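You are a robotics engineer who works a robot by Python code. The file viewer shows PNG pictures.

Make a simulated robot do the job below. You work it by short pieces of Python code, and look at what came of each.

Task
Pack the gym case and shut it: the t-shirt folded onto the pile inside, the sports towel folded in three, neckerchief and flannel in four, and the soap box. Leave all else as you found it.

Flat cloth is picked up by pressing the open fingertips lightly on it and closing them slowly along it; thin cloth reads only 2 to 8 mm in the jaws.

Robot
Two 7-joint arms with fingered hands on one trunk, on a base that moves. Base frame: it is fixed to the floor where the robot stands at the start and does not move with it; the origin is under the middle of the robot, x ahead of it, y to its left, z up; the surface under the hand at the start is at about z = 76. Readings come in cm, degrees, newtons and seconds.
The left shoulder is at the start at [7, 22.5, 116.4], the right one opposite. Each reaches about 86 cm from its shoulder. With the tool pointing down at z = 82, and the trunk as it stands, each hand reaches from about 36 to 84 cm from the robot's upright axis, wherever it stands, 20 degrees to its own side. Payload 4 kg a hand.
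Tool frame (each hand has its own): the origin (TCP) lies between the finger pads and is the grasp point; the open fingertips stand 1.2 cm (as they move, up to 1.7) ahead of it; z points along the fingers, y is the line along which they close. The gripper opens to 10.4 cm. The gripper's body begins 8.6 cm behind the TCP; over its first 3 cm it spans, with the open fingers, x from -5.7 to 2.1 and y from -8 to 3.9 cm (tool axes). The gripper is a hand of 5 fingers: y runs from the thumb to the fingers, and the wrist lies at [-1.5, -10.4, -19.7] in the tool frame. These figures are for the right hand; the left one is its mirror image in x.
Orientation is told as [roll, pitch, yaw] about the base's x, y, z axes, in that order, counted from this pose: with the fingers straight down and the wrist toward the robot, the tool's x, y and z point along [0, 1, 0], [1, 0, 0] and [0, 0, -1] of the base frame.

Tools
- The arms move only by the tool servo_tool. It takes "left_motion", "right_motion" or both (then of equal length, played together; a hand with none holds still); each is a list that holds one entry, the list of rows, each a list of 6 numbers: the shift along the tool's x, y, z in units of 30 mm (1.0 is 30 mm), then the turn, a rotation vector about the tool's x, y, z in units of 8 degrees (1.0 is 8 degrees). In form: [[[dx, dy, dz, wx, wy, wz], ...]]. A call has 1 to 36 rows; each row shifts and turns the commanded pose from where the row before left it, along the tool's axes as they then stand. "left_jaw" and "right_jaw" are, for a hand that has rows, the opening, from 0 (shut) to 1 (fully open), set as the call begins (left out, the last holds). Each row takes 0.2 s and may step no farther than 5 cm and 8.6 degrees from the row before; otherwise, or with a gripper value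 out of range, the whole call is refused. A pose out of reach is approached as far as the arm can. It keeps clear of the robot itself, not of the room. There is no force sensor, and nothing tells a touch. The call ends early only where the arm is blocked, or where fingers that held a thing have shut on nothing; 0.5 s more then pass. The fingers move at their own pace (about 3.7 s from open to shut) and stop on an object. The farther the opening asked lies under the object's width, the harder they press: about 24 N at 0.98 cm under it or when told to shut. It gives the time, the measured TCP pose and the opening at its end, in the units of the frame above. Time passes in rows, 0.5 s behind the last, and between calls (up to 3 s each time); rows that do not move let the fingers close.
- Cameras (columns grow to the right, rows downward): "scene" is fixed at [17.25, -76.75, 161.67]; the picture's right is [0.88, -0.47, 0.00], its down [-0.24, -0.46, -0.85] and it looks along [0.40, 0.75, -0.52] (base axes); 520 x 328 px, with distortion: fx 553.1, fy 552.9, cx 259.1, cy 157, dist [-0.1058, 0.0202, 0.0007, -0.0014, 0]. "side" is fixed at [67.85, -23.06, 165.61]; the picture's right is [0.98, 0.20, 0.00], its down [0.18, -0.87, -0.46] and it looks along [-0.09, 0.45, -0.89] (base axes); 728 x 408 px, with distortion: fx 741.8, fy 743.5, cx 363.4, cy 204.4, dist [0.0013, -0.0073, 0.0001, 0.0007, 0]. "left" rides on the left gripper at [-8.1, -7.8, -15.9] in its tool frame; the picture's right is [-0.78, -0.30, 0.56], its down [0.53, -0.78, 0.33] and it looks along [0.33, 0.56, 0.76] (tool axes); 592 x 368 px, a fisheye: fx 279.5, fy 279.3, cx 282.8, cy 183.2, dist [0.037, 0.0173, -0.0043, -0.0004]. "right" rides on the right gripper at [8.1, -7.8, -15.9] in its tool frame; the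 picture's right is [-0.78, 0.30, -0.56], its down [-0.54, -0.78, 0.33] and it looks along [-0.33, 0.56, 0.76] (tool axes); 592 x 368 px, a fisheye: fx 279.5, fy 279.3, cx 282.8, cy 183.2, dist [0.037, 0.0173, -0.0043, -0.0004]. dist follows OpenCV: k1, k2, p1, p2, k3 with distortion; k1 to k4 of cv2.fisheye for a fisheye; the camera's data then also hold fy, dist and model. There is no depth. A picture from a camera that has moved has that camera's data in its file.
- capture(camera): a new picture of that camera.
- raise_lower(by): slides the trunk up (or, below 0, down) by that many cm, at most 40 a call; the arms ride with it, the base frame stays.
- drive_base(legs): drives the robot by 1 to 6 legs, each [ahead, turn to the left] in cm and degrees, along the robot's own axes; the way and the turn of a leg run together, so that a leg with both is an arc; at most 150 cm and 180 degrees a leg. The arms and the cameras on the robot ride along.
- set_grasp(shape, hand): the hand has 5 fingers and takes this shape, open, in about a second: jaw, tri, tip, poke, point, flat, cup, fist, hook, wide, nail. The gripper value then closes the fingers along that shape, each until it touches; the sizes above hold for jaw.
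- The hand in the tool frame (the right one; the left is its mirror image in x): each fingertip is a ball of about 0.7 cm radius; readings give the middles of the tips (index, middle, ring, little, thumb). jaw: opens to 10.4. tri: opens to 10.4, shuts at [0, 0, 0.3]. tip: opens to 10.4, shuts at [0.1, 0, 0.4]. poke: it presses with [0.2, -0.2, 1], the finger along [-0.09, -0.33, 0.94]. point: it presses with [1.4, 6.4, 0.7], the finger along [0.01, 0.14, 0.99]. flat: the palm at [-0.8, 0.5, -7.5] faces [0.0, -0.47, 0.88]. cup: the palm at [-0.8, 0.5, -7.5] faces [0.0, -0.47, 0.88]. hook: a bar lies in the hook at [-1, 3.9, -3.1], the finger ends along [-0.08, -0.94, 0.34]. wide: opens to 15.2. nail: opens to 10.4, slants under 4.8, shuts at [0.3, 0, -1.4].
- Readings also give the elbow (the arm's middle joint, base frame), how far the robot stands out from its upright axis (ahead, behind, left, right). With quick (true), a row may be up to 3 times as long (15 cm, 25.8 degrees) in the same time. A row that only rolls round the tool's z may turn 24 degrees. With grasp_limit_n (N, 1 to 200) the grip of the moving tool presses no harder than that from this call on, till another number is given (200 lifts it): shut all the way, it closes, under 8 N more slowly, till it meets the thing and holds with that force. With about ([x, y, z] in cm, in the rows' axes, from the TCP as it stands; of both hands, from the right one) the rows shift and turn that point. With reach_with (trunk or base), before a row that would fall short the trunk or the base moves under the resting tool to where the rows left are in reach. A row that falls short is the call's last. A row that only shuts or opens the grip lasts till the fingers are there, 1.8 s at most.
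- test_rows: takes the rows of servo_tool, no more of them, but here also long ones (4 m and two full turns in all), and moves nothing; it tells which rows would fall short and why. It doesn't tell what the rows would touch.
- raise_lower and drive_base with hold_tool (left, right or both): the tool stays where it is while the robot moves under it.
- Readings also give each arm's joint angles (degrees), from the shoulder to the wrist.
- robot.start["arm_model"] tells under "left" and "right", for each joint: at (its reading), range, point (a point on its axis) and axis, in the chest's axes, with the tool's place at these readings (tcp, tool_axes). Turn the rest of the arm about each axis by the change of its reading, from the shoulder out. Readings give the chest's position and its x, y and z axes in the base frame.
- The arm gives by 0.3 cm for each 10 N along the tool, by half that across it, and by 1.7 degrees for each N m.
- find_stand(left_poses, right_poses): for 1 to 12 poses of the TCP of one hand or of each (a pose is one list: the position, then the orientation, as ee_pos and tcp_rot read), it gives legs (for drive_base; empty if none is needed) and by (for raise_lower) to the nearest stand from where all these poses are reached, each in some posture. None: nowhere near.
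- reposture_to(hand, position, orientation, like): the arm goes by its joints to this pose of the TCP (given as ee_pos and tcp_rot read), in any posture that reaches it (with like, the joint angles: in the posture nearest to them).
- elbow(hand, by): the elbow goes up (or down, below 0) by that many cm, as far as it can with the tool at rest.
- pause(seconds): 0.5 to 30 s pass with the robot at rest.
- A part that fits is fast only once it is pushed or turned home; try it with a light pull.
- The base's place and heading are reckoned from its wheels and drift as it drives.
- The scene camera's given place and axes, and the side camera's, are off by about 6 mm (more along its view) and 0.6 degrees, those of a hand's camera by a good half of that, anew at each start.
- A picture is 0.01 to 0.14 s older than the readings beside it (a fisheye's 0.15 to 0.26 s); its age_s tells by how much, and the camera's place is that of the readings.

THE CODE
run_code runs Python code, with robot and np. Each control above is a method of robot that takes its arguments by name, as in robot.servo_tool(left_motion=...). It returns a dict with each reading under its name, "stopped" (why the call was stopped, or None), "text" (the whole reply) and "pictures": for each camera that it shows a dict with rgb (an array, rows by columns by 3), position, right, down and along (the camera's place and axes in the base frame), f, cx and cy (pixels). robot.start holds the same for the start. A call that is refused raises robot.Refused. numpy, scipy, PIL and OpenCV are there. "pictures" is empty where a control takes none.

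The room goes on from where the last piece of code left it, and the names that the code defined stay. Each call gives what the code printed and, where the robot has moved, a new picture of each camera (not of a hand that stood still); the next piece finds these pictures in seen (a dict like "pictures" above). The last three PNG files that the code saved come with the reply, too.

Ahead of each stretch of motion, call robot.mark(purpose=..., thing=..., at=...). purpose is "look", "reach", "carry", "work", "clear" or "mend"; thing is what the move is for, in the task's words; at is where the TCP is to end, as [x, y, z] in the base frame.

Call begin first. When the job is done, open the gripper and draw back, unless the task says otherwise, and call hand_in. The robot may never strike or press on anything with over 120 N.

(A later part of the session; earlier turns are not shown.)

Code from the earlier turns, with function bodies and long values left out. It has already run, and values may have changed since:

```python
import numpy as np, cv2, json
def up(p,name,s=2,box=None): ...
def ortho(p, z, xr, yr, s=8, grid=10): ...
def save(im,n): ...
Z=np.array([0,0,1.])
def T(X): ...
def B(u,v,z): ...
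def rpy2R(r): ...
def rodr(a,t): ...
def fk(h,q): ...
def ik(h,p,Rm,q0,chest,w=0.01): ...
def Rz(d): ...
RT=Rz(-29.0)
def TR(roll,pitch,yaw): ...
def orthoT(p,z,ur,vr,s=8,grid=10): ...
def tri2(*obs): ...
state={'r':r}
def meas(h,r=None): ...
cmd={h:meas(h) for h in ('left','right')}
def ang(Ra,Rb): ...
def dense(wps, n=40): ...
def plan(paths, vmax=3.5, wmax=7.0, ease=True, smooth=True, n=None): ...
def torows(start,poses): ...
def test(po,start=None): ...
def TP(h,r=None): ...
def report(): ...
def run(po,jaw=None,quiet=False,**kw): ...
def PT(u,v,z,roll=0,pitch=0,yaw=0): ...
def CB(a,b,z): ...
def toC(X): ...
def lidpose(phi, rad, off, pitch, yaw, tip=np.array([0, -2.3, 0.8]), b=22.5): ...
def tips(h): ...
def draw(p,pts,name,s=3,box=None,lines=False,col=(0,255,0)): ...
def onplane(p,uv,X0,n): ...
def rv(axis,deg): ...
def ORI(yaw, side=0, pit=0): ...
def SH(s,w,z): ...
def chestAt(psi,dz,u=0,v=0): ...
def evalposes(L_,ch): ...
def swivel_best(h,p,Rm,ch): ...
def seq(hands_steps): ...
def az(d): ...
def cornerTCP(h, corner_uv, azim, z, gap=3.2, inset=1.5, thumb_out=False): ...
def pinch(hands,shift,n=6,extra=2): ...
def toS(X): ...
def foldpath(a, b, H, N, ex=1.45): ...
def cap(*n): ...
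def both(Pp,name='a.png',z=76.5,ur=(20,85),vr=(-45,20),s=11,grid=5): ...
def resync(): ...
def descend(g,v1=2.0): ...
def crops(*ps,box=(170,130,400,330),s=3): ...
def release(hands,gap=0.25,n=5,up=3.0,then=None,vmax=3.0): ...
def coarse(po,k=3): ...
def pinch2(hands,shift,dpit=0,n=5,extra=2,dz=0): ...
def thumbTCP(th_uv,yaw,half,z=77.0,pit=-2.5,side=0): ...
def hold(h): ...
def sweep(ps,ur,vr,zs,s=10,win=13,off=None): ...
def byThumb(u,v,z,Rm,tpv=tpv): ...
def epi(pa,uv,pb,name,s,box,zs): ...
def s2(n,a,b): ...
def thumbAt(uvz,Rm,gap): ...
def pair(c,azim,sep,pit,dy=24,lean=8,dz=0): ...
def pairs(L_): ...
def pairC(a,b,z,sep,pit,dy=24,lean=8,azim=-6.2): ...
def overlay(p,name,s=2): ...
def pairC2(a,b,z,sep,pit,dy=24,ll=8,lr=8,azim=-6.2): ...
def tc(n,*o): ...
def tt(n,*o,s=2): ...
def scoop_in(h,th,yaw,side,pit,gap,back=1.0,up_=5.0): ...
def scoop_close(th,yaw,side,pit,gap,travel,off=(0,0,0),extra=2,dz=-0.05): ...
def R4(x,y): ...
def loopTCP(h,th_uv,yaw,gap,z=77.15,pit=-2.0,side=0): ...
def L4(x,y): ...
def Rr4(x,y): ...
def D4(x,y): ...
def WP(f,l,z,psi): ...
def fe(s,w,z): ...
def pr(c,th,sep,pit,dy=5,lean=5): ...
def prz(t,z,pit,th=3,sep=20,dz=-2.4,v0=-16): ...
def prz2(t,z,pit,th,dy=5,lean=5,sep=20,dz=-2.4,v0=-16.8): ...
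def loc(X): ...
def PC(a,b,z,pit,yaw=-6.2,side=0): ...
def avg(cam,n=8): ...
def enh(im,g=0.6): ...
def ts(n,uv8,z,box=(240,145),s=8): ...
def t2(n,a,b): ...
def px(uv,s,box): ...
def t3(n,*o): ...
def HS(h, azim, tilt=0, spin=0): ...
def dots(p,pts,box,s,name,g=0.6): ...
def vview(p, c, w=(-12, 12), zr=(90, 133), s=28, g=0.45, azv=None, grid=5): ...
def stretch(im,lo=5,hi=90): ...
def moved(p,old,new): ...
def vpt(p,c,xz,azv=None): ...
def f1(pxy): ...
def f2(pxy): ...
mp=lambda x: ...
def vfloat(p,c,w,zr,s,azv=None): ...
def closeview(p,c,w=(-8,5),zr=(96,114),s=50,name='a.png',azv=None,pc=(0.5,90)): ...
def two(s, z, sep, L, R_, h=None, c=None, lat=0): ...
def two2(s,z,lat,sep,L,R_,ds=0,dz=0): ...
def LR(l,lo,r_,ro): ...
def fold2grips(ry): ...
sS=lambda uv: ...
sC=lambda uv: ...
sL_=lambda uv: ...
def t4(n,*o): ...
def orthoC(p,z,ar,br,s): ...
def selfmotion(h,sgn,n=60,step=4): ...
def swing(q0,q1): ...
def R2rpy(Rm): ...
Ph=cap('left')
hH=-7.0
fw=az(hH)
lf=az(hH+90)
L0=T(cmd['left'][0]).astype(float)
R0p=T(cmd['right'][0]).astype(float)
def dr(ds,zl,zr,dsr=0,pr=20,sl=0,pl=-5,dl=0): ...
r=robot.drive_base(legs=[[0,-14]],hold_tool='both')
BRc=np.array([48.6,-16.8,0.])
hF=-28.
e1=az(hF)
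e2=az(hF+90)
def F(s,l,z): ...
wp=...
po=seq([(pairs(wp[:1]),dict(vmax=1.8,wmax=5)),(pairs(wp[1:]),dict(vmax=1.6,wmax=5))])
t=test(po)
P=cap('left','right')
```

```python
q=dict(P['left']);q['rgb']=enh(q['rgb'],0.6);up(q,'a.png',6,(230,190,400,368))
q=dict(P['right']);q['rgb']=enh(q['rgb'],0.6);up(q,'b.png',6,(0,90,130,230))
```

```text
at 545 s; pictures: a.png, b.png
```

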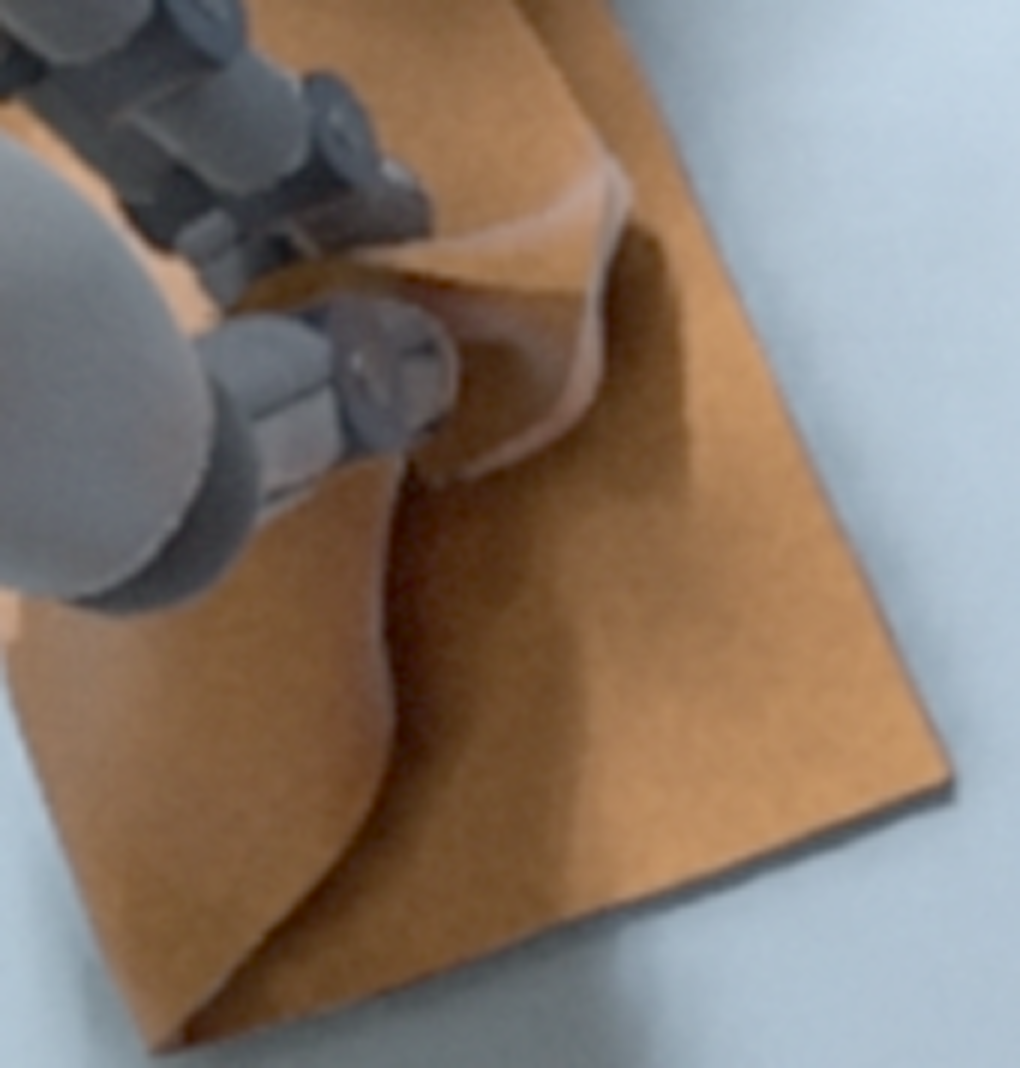

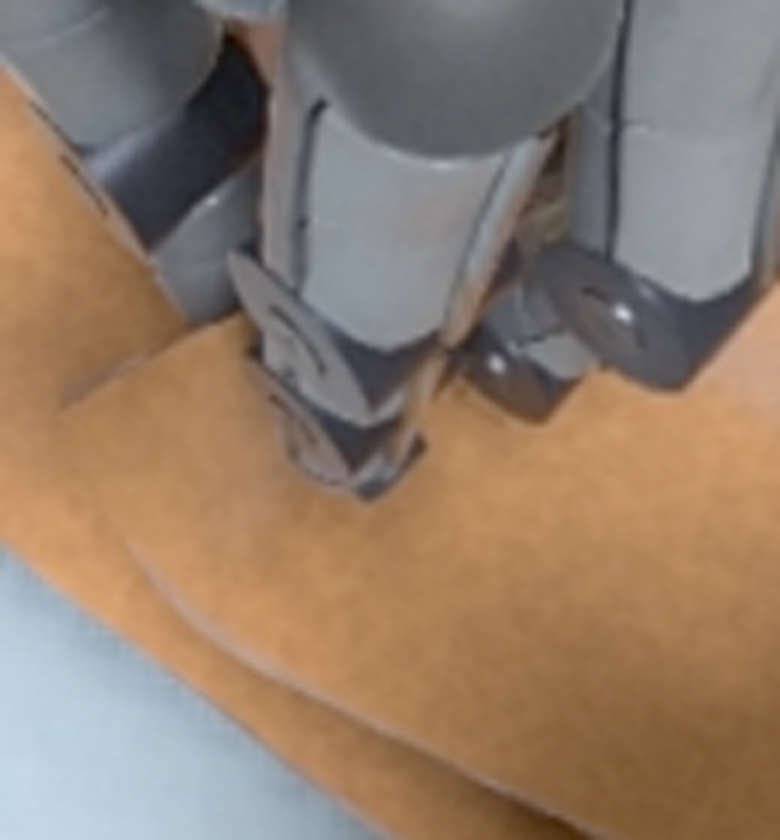

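```python
robot.mark(purpose='work',thing='flannel',at=B(*F(2.8,21,77.9)).round(1).tolist())
oLf=lambda p: ORI(-118,0,p)
po=plan(pairs([LR(F(3.9,16.0,79.2),(-118,0,-5),F(6.3,2.4,78.6),(-28,0,-2)),LR(F(3.8,15.3,77.95),(-118,0,-8),F(6.3,2.4,77.7),(-28,0,-2))]),vmax=0.7)
t=test(po);print(len(po['left']),t[:100])
if t.startswith('every row'):
    run(po)
    Pm=cap('left')
    # thumb path: along the cloth top, outward
    gaps=[0.5,1.1,1.7,2.3,2.9,3.4,3.5,3.5,3.5]
    ls=np.linspace(16.6,23.9,9);ss=np.linspace(3.8,2.5,9)
    po={'left':[thumbAt(F(s_,l_,77.42),oLf(-8),g_) for s_,l_,g_ in zip(ss,ls,gaps)]}
    print([T(p).tolist() for p,_ in po['left']]); t=test(po);print(t[:100])
    if t.startswith('every row'): run(po,{'left':3.5/10.4})
P=cap('left','right')
q=dict(Pm['left']);q['rgb']=enh(q['rgb'],0.6);up(q,'a.png',5,(230,190,400,368))
save(np.vstack([enh(P['left']['rgb'],0.7),enh(P['right']['rgb'],0.7)]).repeat(2,0).repeat(2,1),'b.png')
both(P,'c.png',z=76.9,ur=(44,76),vr=(-28,10),s=17)
```

```text
5 every row is in reach
left fingertips at the last pose, as now bent (base frame): [[48.7, -32.8, 77.
left [59.1 -5.1 78.1] [  -0.    -8.2 -117.7] gap 0.0 err [-0.07  0.01  0.13] 0.4 q [52.0, 19.5, -44.4, 52.7, 89.4, -84.5, -86.0] elbow [40.3 22.2 98.1]
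right [ 55.3 -17.6  78. ] [  0.1  -2.  -27.7] gap 0.0 err [-0.01  0.09  0.32] 0.3 q [64.0, 16.4, -89.4, 87.6, 25.8, -80.7, 90.8] elbow [ 26.6 -38.4 102.3]
t 546.8 stopped None chest [-0.02, 0.05, 116.41]
[[59.3, -4.8, 77.8], [59.4, -4.2, 77.9], [59.6, -3.6, 77.9], [59.7, -3.0, 78.0], [59.9, -2.3, 78.0], [60.0, -1.7, 78.0], [60.3, -0.8, 78.0], [60.6, 0.1, 78.0], [60.9, 0.9, 78.0]]
every row is in reach
left fingertips at the last pose, as now bent (base frame): [[53.0, -28.3, 77.
left [60.8  0.9 78.1] [  -0.    -8.2 -117.8] gap 3.62 err [-0.02 -0.01  0.04] 0.3 q [52.6, 24.9, -44.1, 50.3, 92.7, -87.7, -91.7] elbow [40.4 25.1 99. ]
right [ 55.3 -17.6  78. ] [  0.1  -2.  -27.7] gap 0.0 err [0.01 0.08 0.31] 0.3 q [64.0, 16.4, -89.4, 87.5, 25.9, -80.7, 90.7] elbow [ 26.6 -38.5 102.3]
t 550.0 stopped None chest [-0.02, 0.03, 116.36]
at 550 s; pictures: scene, right, left, side, a.png, b.png, c.png
```

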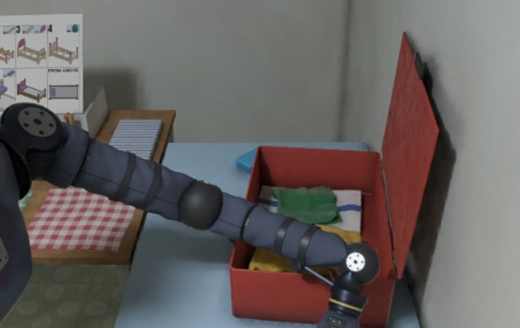

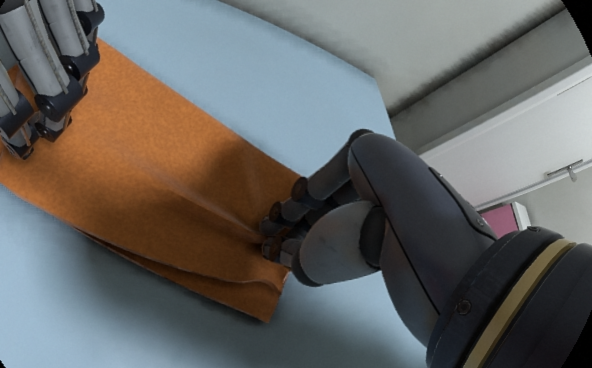

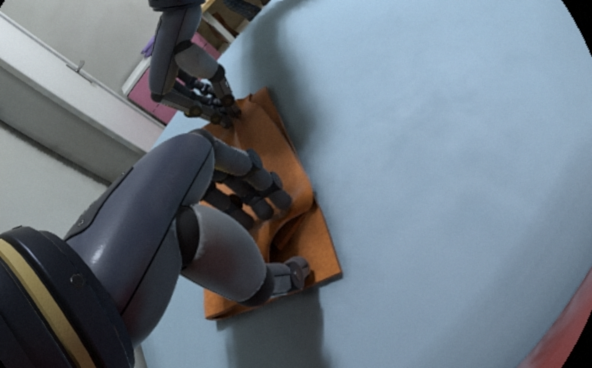

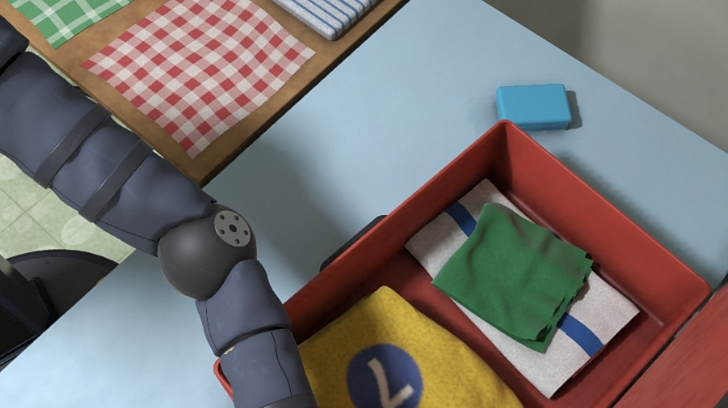

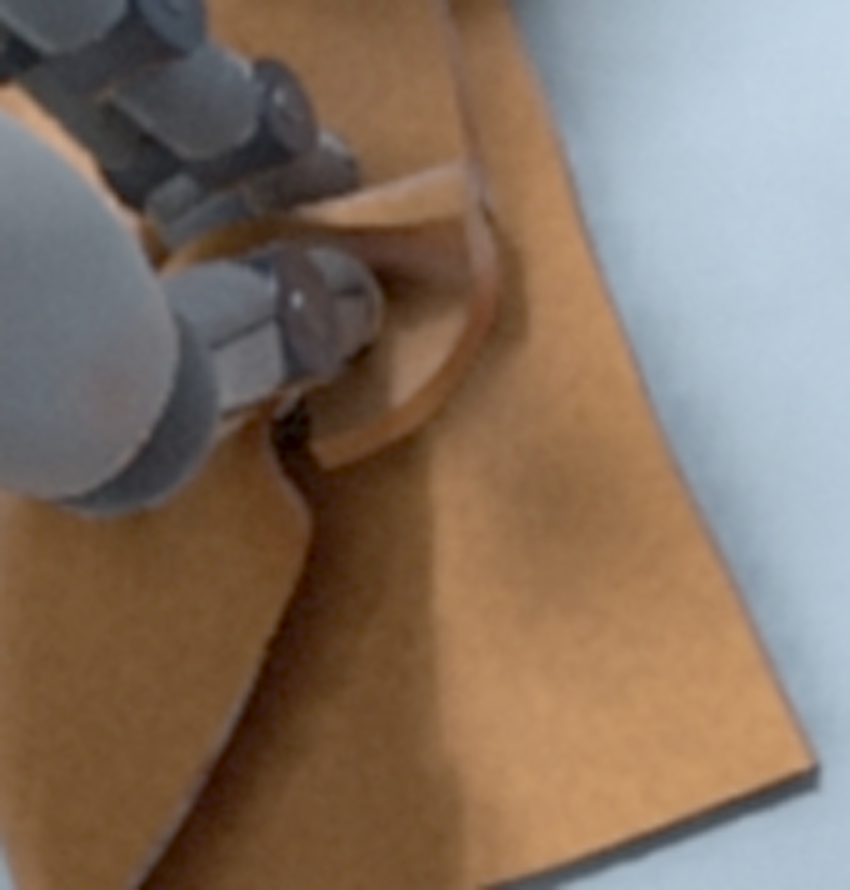

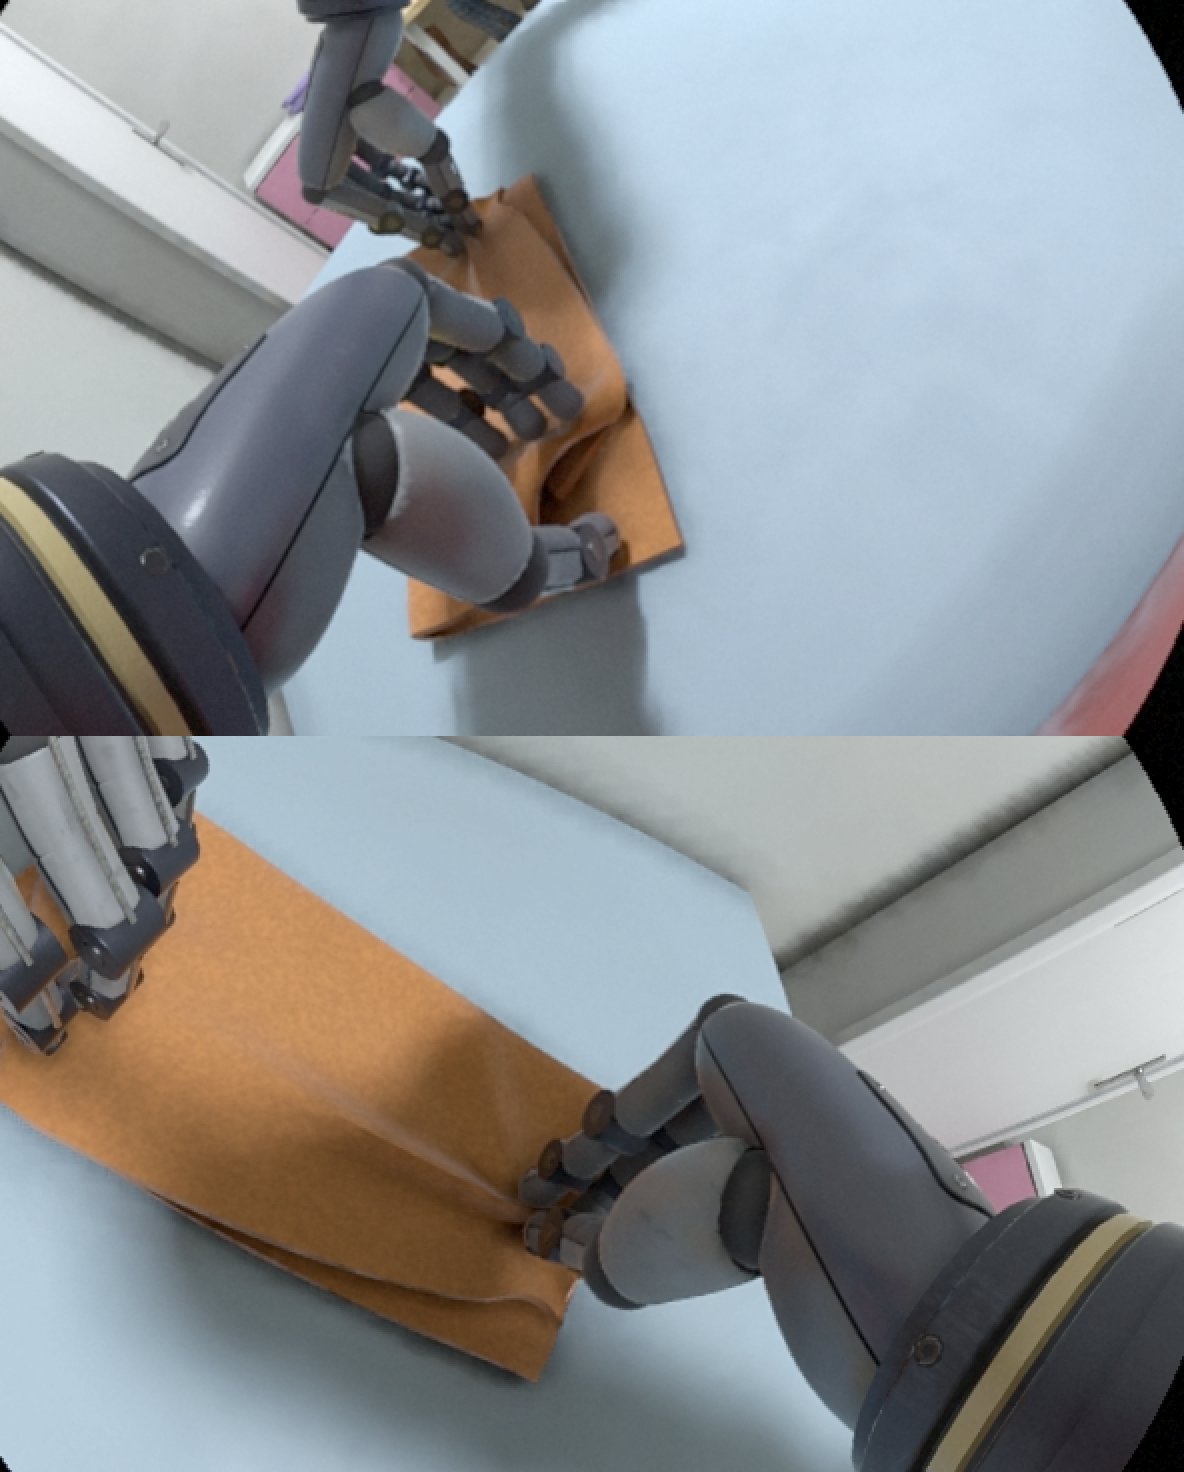

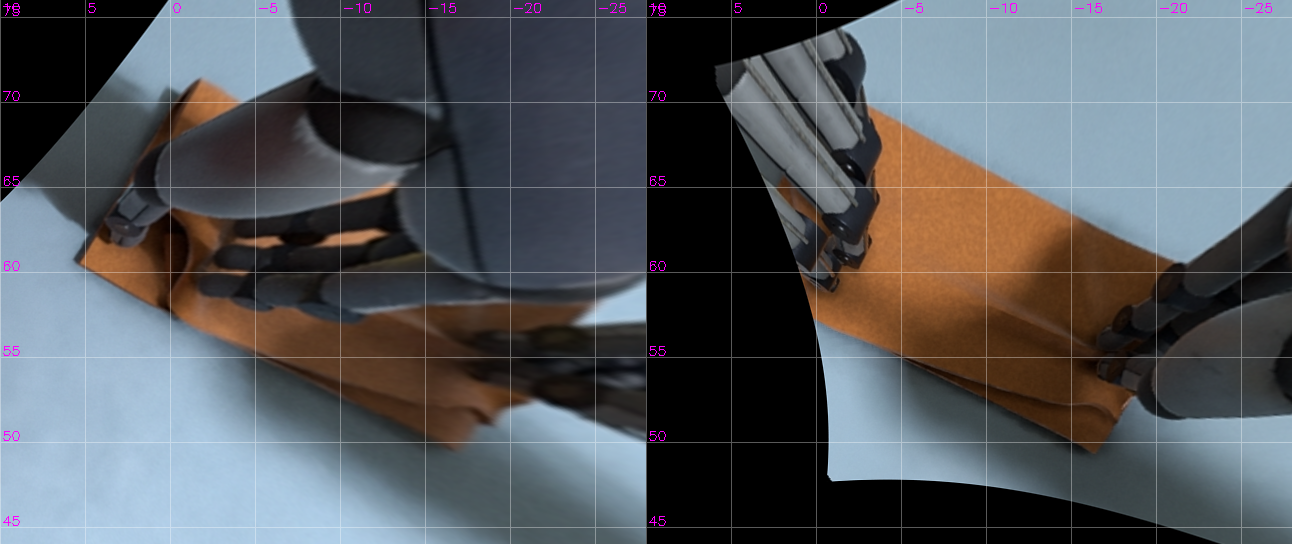

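```python
pl=avg('left',5)
q=dict(pl);q['rgb']=enh(q['rgb'],0.55);up(q,'a.png',7,(195,170,355,325))
print([T(t).tolist() for t in tips('left')],hold('right'),T(pl['position']))
def toF(X):
    x=T(X).astype(float)-BRc;return np.round([x@e1,x@e2,x[2]],1)
print([toF(t).tolist() for t in tips('left')],[toF(t).tolist() for t in tips('right')])
def orthoF(p,z,sr=(-4,17),lr=(-4,29),s=30):
    q=dict(p);M=RT@Rz(hF)
    for k in ('right','down','along'): q[k]=M.T@np.array(p[k])
    q['position']=M.T@(np.array(p['position'])-RT@BRc)
    return ortho(q,z,sr,lr,s,2)
save(enh(orthoF(pl,77.0),0.7),'b.png')
```

```text
[[59.1, -1.1, 78.1], [60.6, -1.8, 78.2], [62.1, -2.6, 78.4], [63.5, -3.3, 79.6], [62.1, 3.2, 77.4]] [1.47, 1.69] [58.4 13.6 92.7]
[[1.9, 18.8, 78.1], [3.6, 18.9, 78.2], [5.3, 18.9, 78.4], [6.8, 18.9, 79.6], [2.5, 24.0, 77.4]] [[6.5, 3.1, 77.6], [6.4, 1.1, 77.6], [6.3, -0.4, 78.0], [6.4, -1.9, 79.2], [5.2, 2.4, 77.6]]
at 550 s; pictures: a.png, b.png
```

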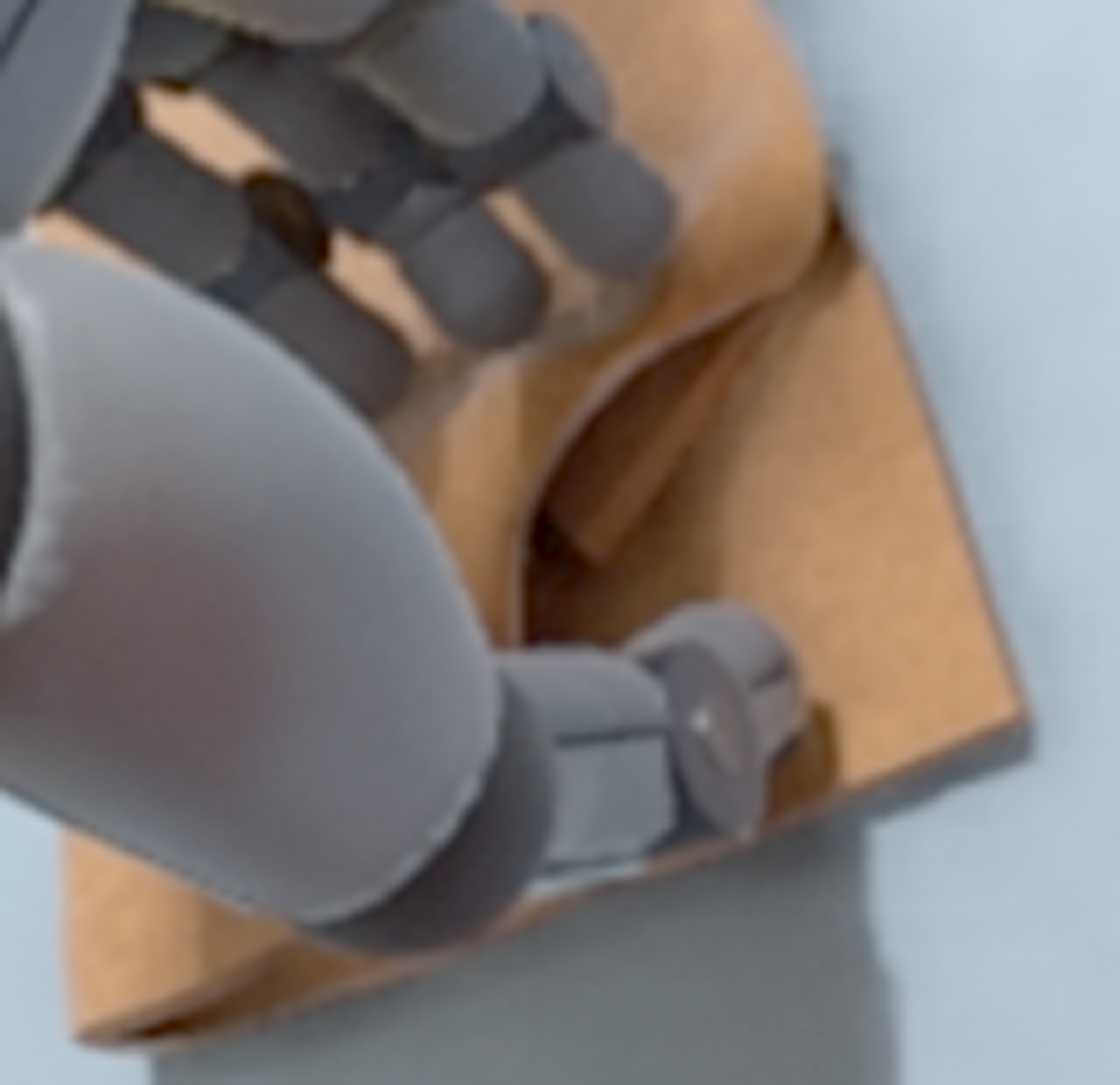

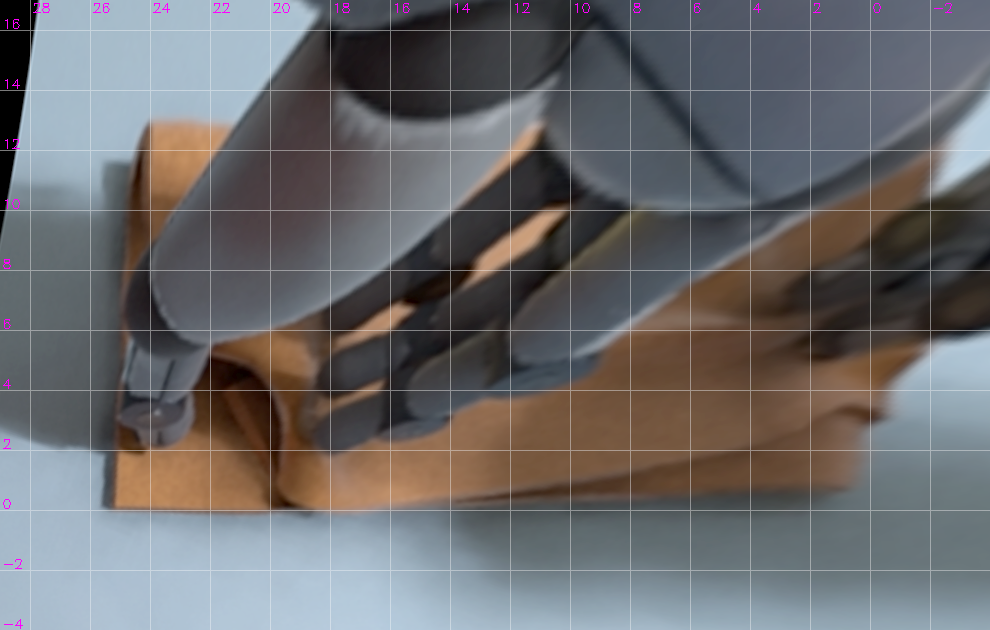

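```python
robot.mark(purpose='work',thing='flannel',at=B(*F(4.5,2.6,78)).round(1).tolist())
gaps=[0.4,1.0,1.6,2.2,2.8,3.0,3.0]
ss=np.linspace(4.8,2.0,7)
oRr=lambda p: ORI(-28,0,p)
poR=[thumbAt(F(s_,2.45,77.3),oRr(p_),g_) for s_,g_,p_ in zip(ss,gaps,np.linspace(-2,-5,7))]
pL=cmd['left'][0]
poL=[(pL+Z*3*(i+1)/7,cmd['left'][1]) for i in range(7)]
po={'left':poL,'right':poR}
t=test(po);print(t[:60],[toF(p).tolist() for p,_ in poR])
if t.startswith('every row'):
    run(po,{'right':3.0/10.4})
    robot.mark(purpose='reach',thing='flannel',at=B(*F(5.6,13,83)).round(1).tolist())
    po=plan(pairs([LR(F(3.3,20,82.3),(-118,0,-6),F(3.5,1.5,81.5),(-26,0,-4)),LR(F(5.6,13.5,83),(-118,0,-2),F(-3,-9,88),(15,5,-4))]),vmax=2.8,wmax=7)
    t=test(po);print(t[:200])
    if t.startswith('every row'): run(po,{'left':4.8/10.4})
P={k:avg(k,3) for k in ('left','right')}
save(np.vstack([enh(P['left']['rgb'],0.7),enh(P['right']['rgb'],0.7)]).repeat(2,0).repeat(2,1),'b.png')
save(np.vstack([enh(orthoF(P[k],76.9),0.7) for k in P]),'c.png')
```

```text
every row is in reach
left fingertips at the last pose, as n [[5.8, 2.4, 77.6], [5.6, 2.4, 77.6], [5.5, 2.5, 77.7], [5.3, 2.5, 77.7], [5.1, 2.5, 77.7], [4.7, 2.4, 77.7], [4.2, 2.5, 77.8]]
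left [60.9  0.9 81. ] [  -0.    -8.2 -117.8] gap 3.72 err [ 0.05 -0.05 -0.09] 0.3 q [53.6, 26.2, -43.3, 54.3, 93.1, -89.5, -87.9] elbow [40.7 25.9 99.7]
right [ 53.5 -16.7  77.8] [ -0.   -4.8 -28.1] gap 2.11 err [-0.03 -0.01  0.  ] 0.2 q [63.1, 16.5, -92.0, 92.1, 21.6, -84.1, 95.8] elbow [ 26.3 -38.5 101.9]
t 551.9 stopped None chest [0.03, -0.01, 116.48]
every row is in reach
left fingertips at the last pose, as now bent (base frame): [[46.4, -36.4, 82.8], [47.3, -37.9, 82.8], [48.2, -39.3, 83.1], [48.9, -40.7, 84.3], [50.9, -34.2, 82.6]]
right finger
left [59.9 -7.6 82.9] [ 1.000e-01 -2.200e+00 -1.178e+02] gap 4.78 err [ 0.01 -0.04 -0.06] 0.3 q [58.0, 17.8, -47.9, 56.3, 86.0, -86.2, -76.8] elbow [ 41.9  20.7 100.7]
right [ 41.7 -23.3  88. ] [ 5.  -4.1 14.8] gap 2.83 err [-0.05 -0.01  0.02] 0.2 q [73.1, 55.6, -90.5, 126.5, 44.7, -52.3, 54.3] elbow [ 12.4 -53.9 110.5]
t 554.4 stopped None chest [-0.01, -0.03, 116.38]
at 554 s; pictures: scene, right, left, side, b.png, c.png
```

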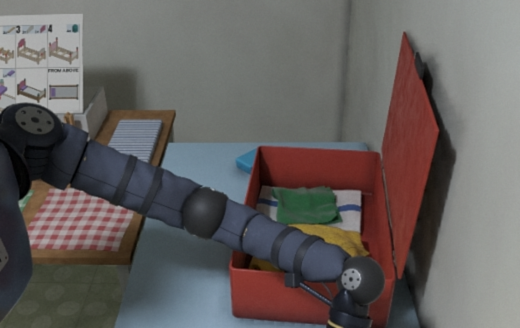

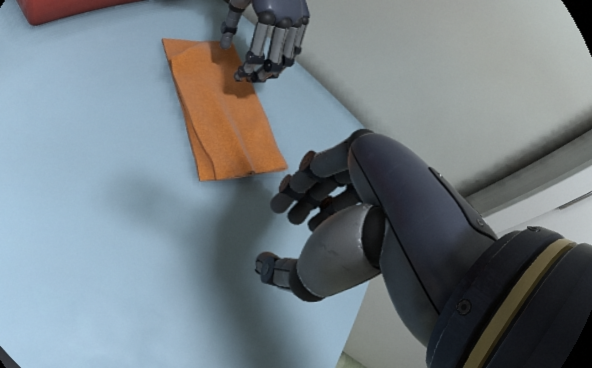

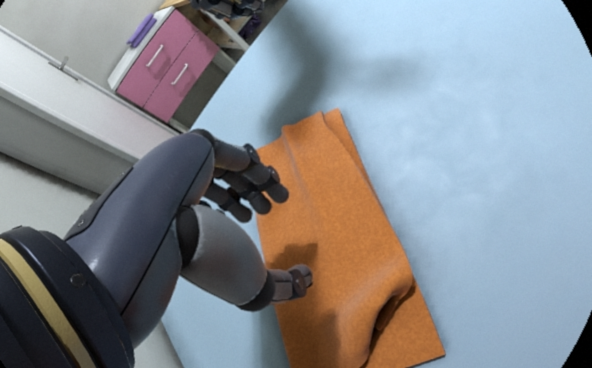

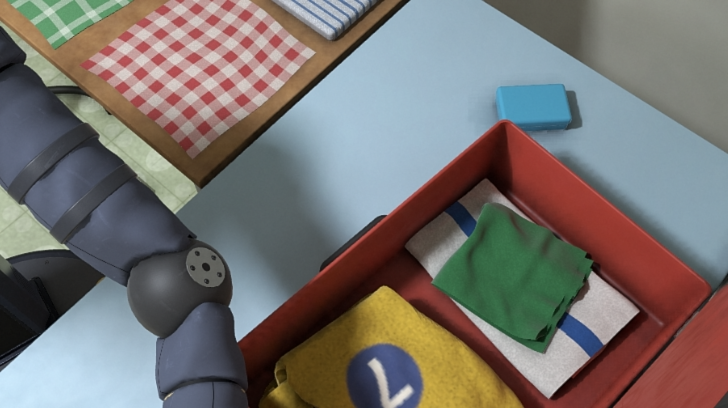

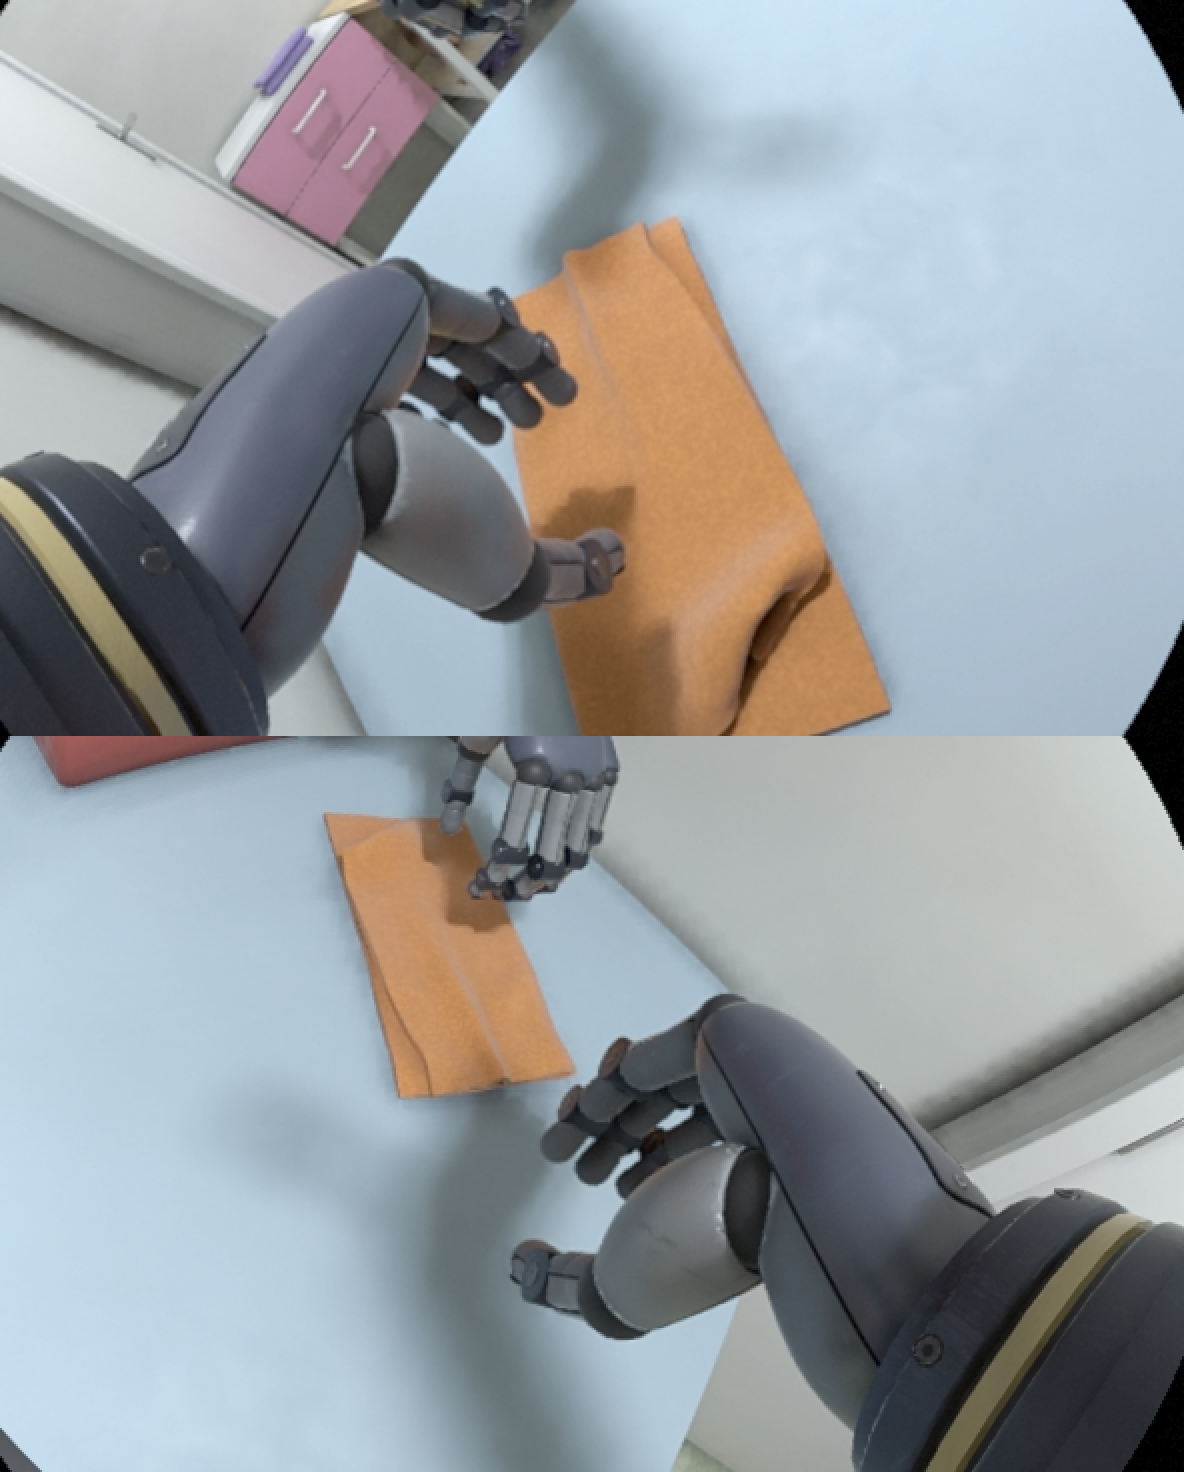

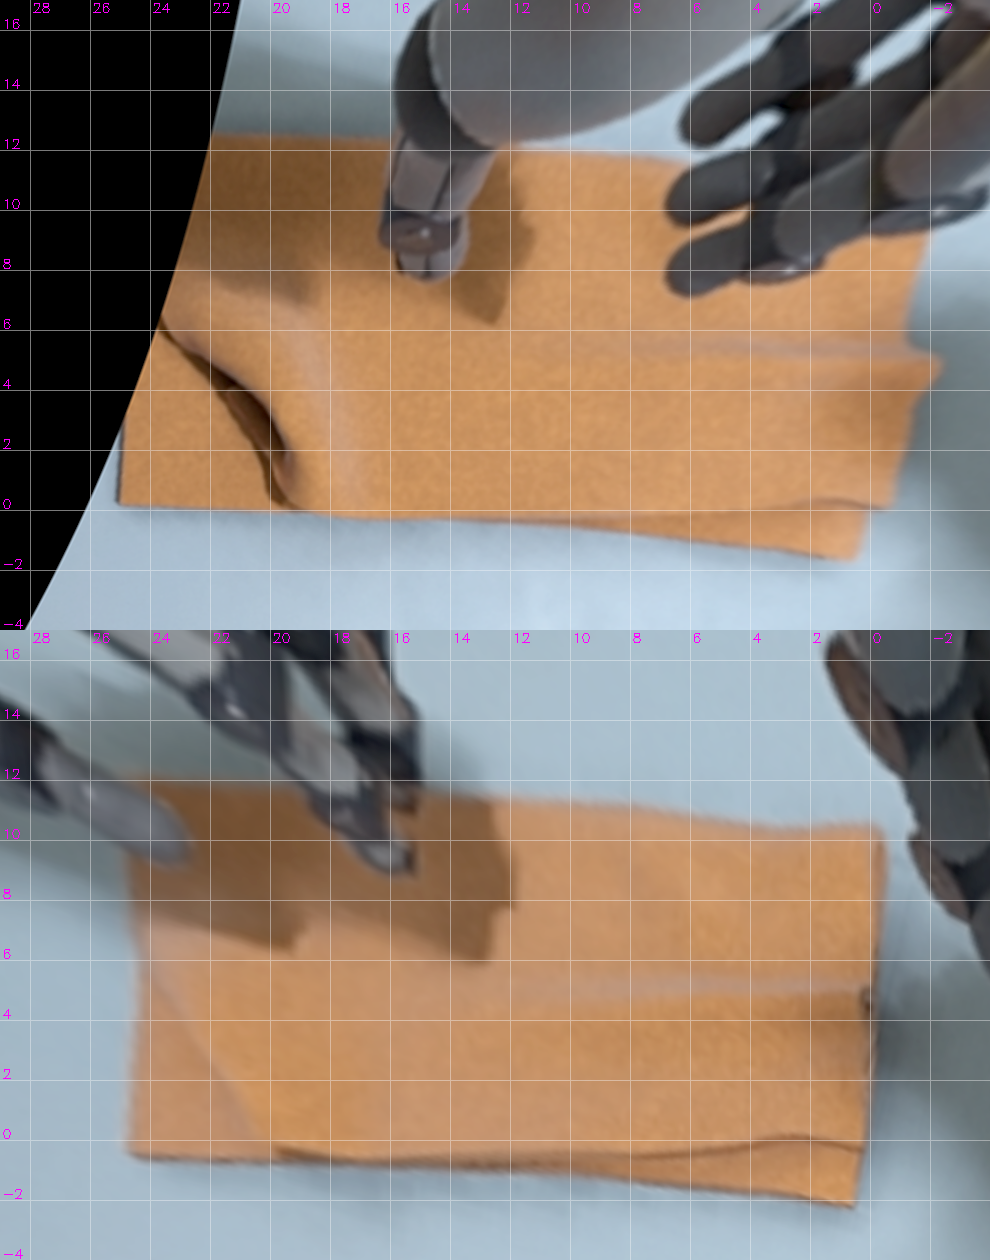

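```python
g={'left':(B(*F(5.0,11.85,77.5)),ORI(-121.5,0,-2))}
po=descend(g);t=test(po);print(len(po['left']),t[:100])
if t.startswith('every row'):
    robot.mark(purpose='reach',thing='flannel',at=g['left'][0].round(1).tolist())
    run(po)
    robot.mark(purpose='work',thing='flannel',at=(g['left'][0]+Z*6).round(1).tolist())
    pinch2(['left'],0,0,n=8);print(hold('left'))
    Pm=cap('left','right')
    po=plan({'left':[(cmd['left'][0]+Z*5.5,cmd['left'][1])]},vmax=1.3)
    run(po);print(hold('left'))
P=cap('left','right')
q=dict(Pm['left']);q['rgb']=enh(q['rgb'],0.7);up(q,'a.png',3,(200,90,460,368))
q=dict(P['left']);q['rgb']=enh(q['rgb'],0.7);up(q,'b.png',3,(200,90,460,368))
q=dict(P['right']);q['rgb']=enh(q['rgb'],0.7);up(q,'c.png',5,(140,0,320,190))
```

```text
6 every row is in reach
left fingertips at the last pose, as now bent (base frame): [[44.0, -37.0, 77.
left [58.6 -8.8 77.7] [   0.    -1.9 -121.4] gap 4.78 err [ 0.01 -0.09  0.19] 0.1 q [55.5, 13.9, -49.4, 49.9, 84.3, -83.8, -84.3] elbow [41.  18.6 99.1]
right [ 41.7 -23.3  88. ] [ 4.9 -4.  14.7] gap 2.83 err [-0.05  0.04  0.03] 0.1 q [73.1, 55.5, -90.5, 126.4, 44.8, -52.4, 54.3] elbow [ 12.4 -53.9 110.5]
t 556.0 stopped None chest [-0.04, 0.03, 116.39]
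left [58.7 -8.8 77.7] [ 1.000e-01 -2.000e+00 -1.215e+02] gap 0.0 err [ 0.08 -0.15  0.23] 0.1 q [55.6, 13.9, -49.3, 49.8, 84.4, -83.8, -84.4] elbow [41.  18.6 99.1]
right [ 41.6 -23.3  88. ] [ 4.9 -4.  14.7] gap 2.83 err [-0.09  0.03  0.03] 0.1 q [73.1, 55.5, -90.5, 126.5, 44.8, -52.4, 54.3] elbow [ 12.4 -53.9 110.5]
t 560.2 stopped None chest [-0.02, 0.01, 116.38]
left [[-0.69, 0.38, 0.5], [1.03, 0.46, 0.39], [2.84, 0.07, 0.03], [4.34, 0.08, -1.26], [-0.12, -1.46, 0.27]]
[1.94, 2.24]
left [58.6 -8.7 82.9] [-1.000e-01 -2.000e+00 -1.214e+02] gap 0.0 err [ 0.01 -0.01 -0.06] 0.1 q [58.5, 16.8, -49.9, 57.0, 86.9, -87.0, -77.7] elbow [ 42.   20.  100.8]
right [ 41.7 -23.3  88. ] [ 4.9 -4.  14.7] gap 2.83 err [-0.05  0.02  0.02] 0.1 q [73.2, 55.5, -90.5, 126.5, 44.8, -52.4, 54.3] elbow [ 12.4 -53.9 110.5]
t 561.6 stopped None chest [0.02, -0.03, 116.37]
[1.94, 2.24]
at 562 s; pictures: scene, left, side, a.png, b.png, c.png
```

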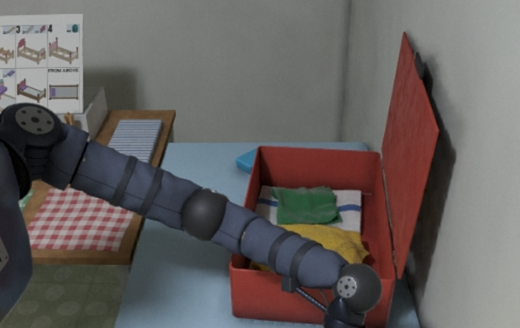

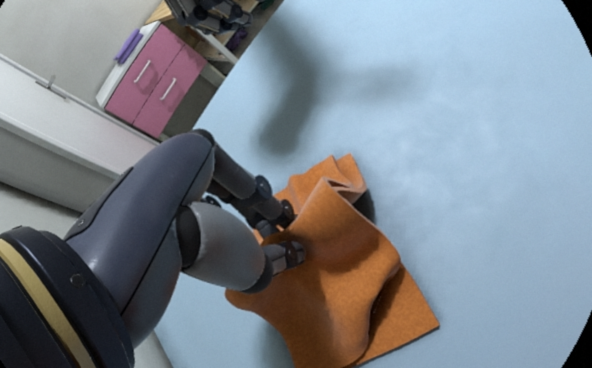

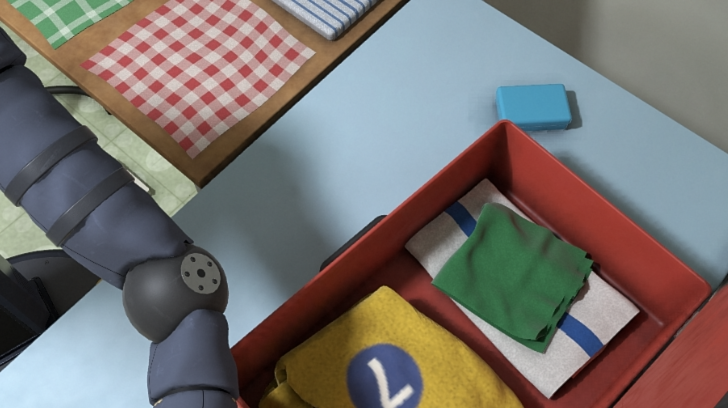

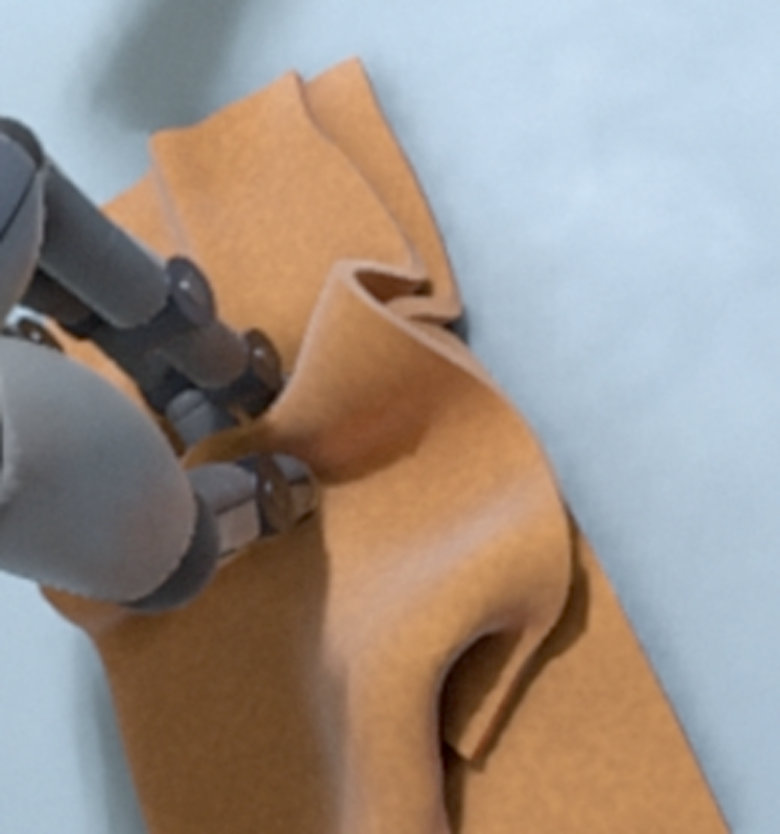

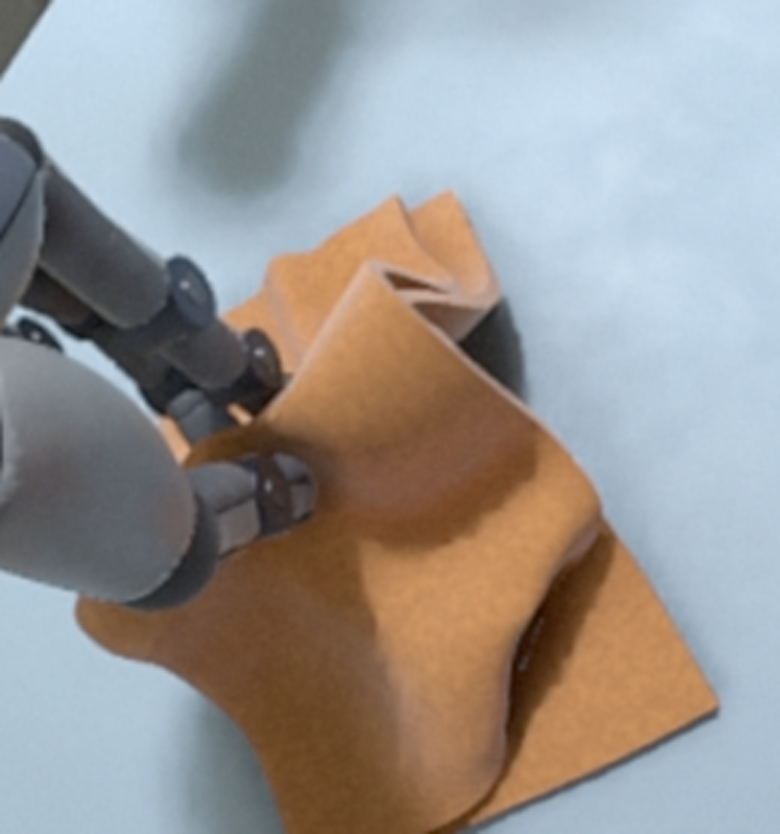

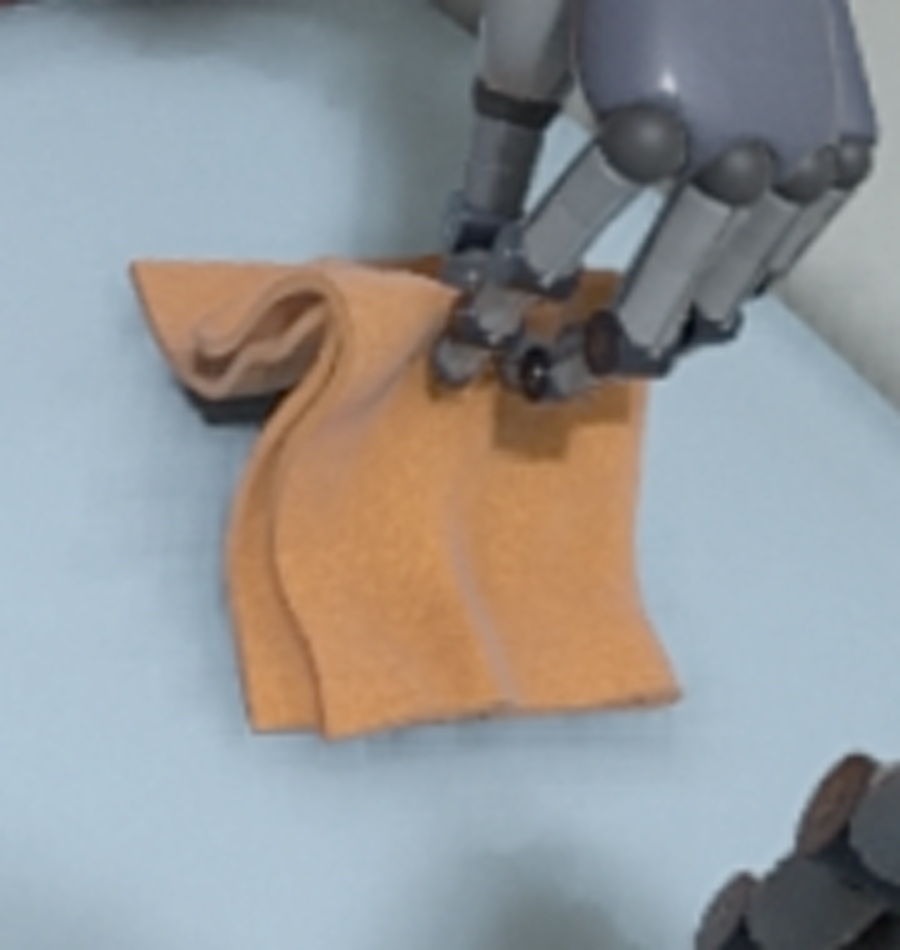

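```python
po=plan({'left':[(B(58,-8.3,89),ORI(-119,0,-2)),(B(56,-7,94),ORI(-110,0,-2))]},vmax=2.2,wmax=5)
t=test(po);print(len(po['left']),t[:100])
if t.startswith('every row'):
    robot.mark(purpose='carry',thing='flannel',at=po['left'][-1][0].round(1).tolist())
    run(po);print(hold('left'))
P=cap('left','right')
q=dict(P['left']);q['rgb']=enh(q['rgb'],0.6);up(q,'b.png',4,(200,130,440,368))
q=dict(P['right']);q['rgb']=enh(q['rgb'],0.6);up(q,'c.png',6,(120,0,300,150))
```

```text
7 every row is in reach
left fingertips at the last pose, as now bent (base frame): [[44.8, -33.0, 93.
left [56.1 -7.  94. ] [  -0.2   -2.2 -110. ] gap 0.0 err [ 0.07  0.01 -0.05] 0.3 q [59.8, 25.5, -44.2, 80.6, 87.6, -89.5, -51.1] elbow [ 42.3  24.9 102.3]
right [ 41.7 -23.3  88. ] [ 4.9 -4.  14.7] gap 2.83 err [-0.04  0.03  0.01] 0.1 q [73.2, 55.5, -90.5, 126.5, 44.8, -52.4, 54.3] elbow [ 12.4 -53.9 110.5]
t 564.1 stopped None chest [0.03, -0.03, 116.37]
[1.94, 2.24]
at 564 s; pictures: scene, left, side, b.png, c.png
```

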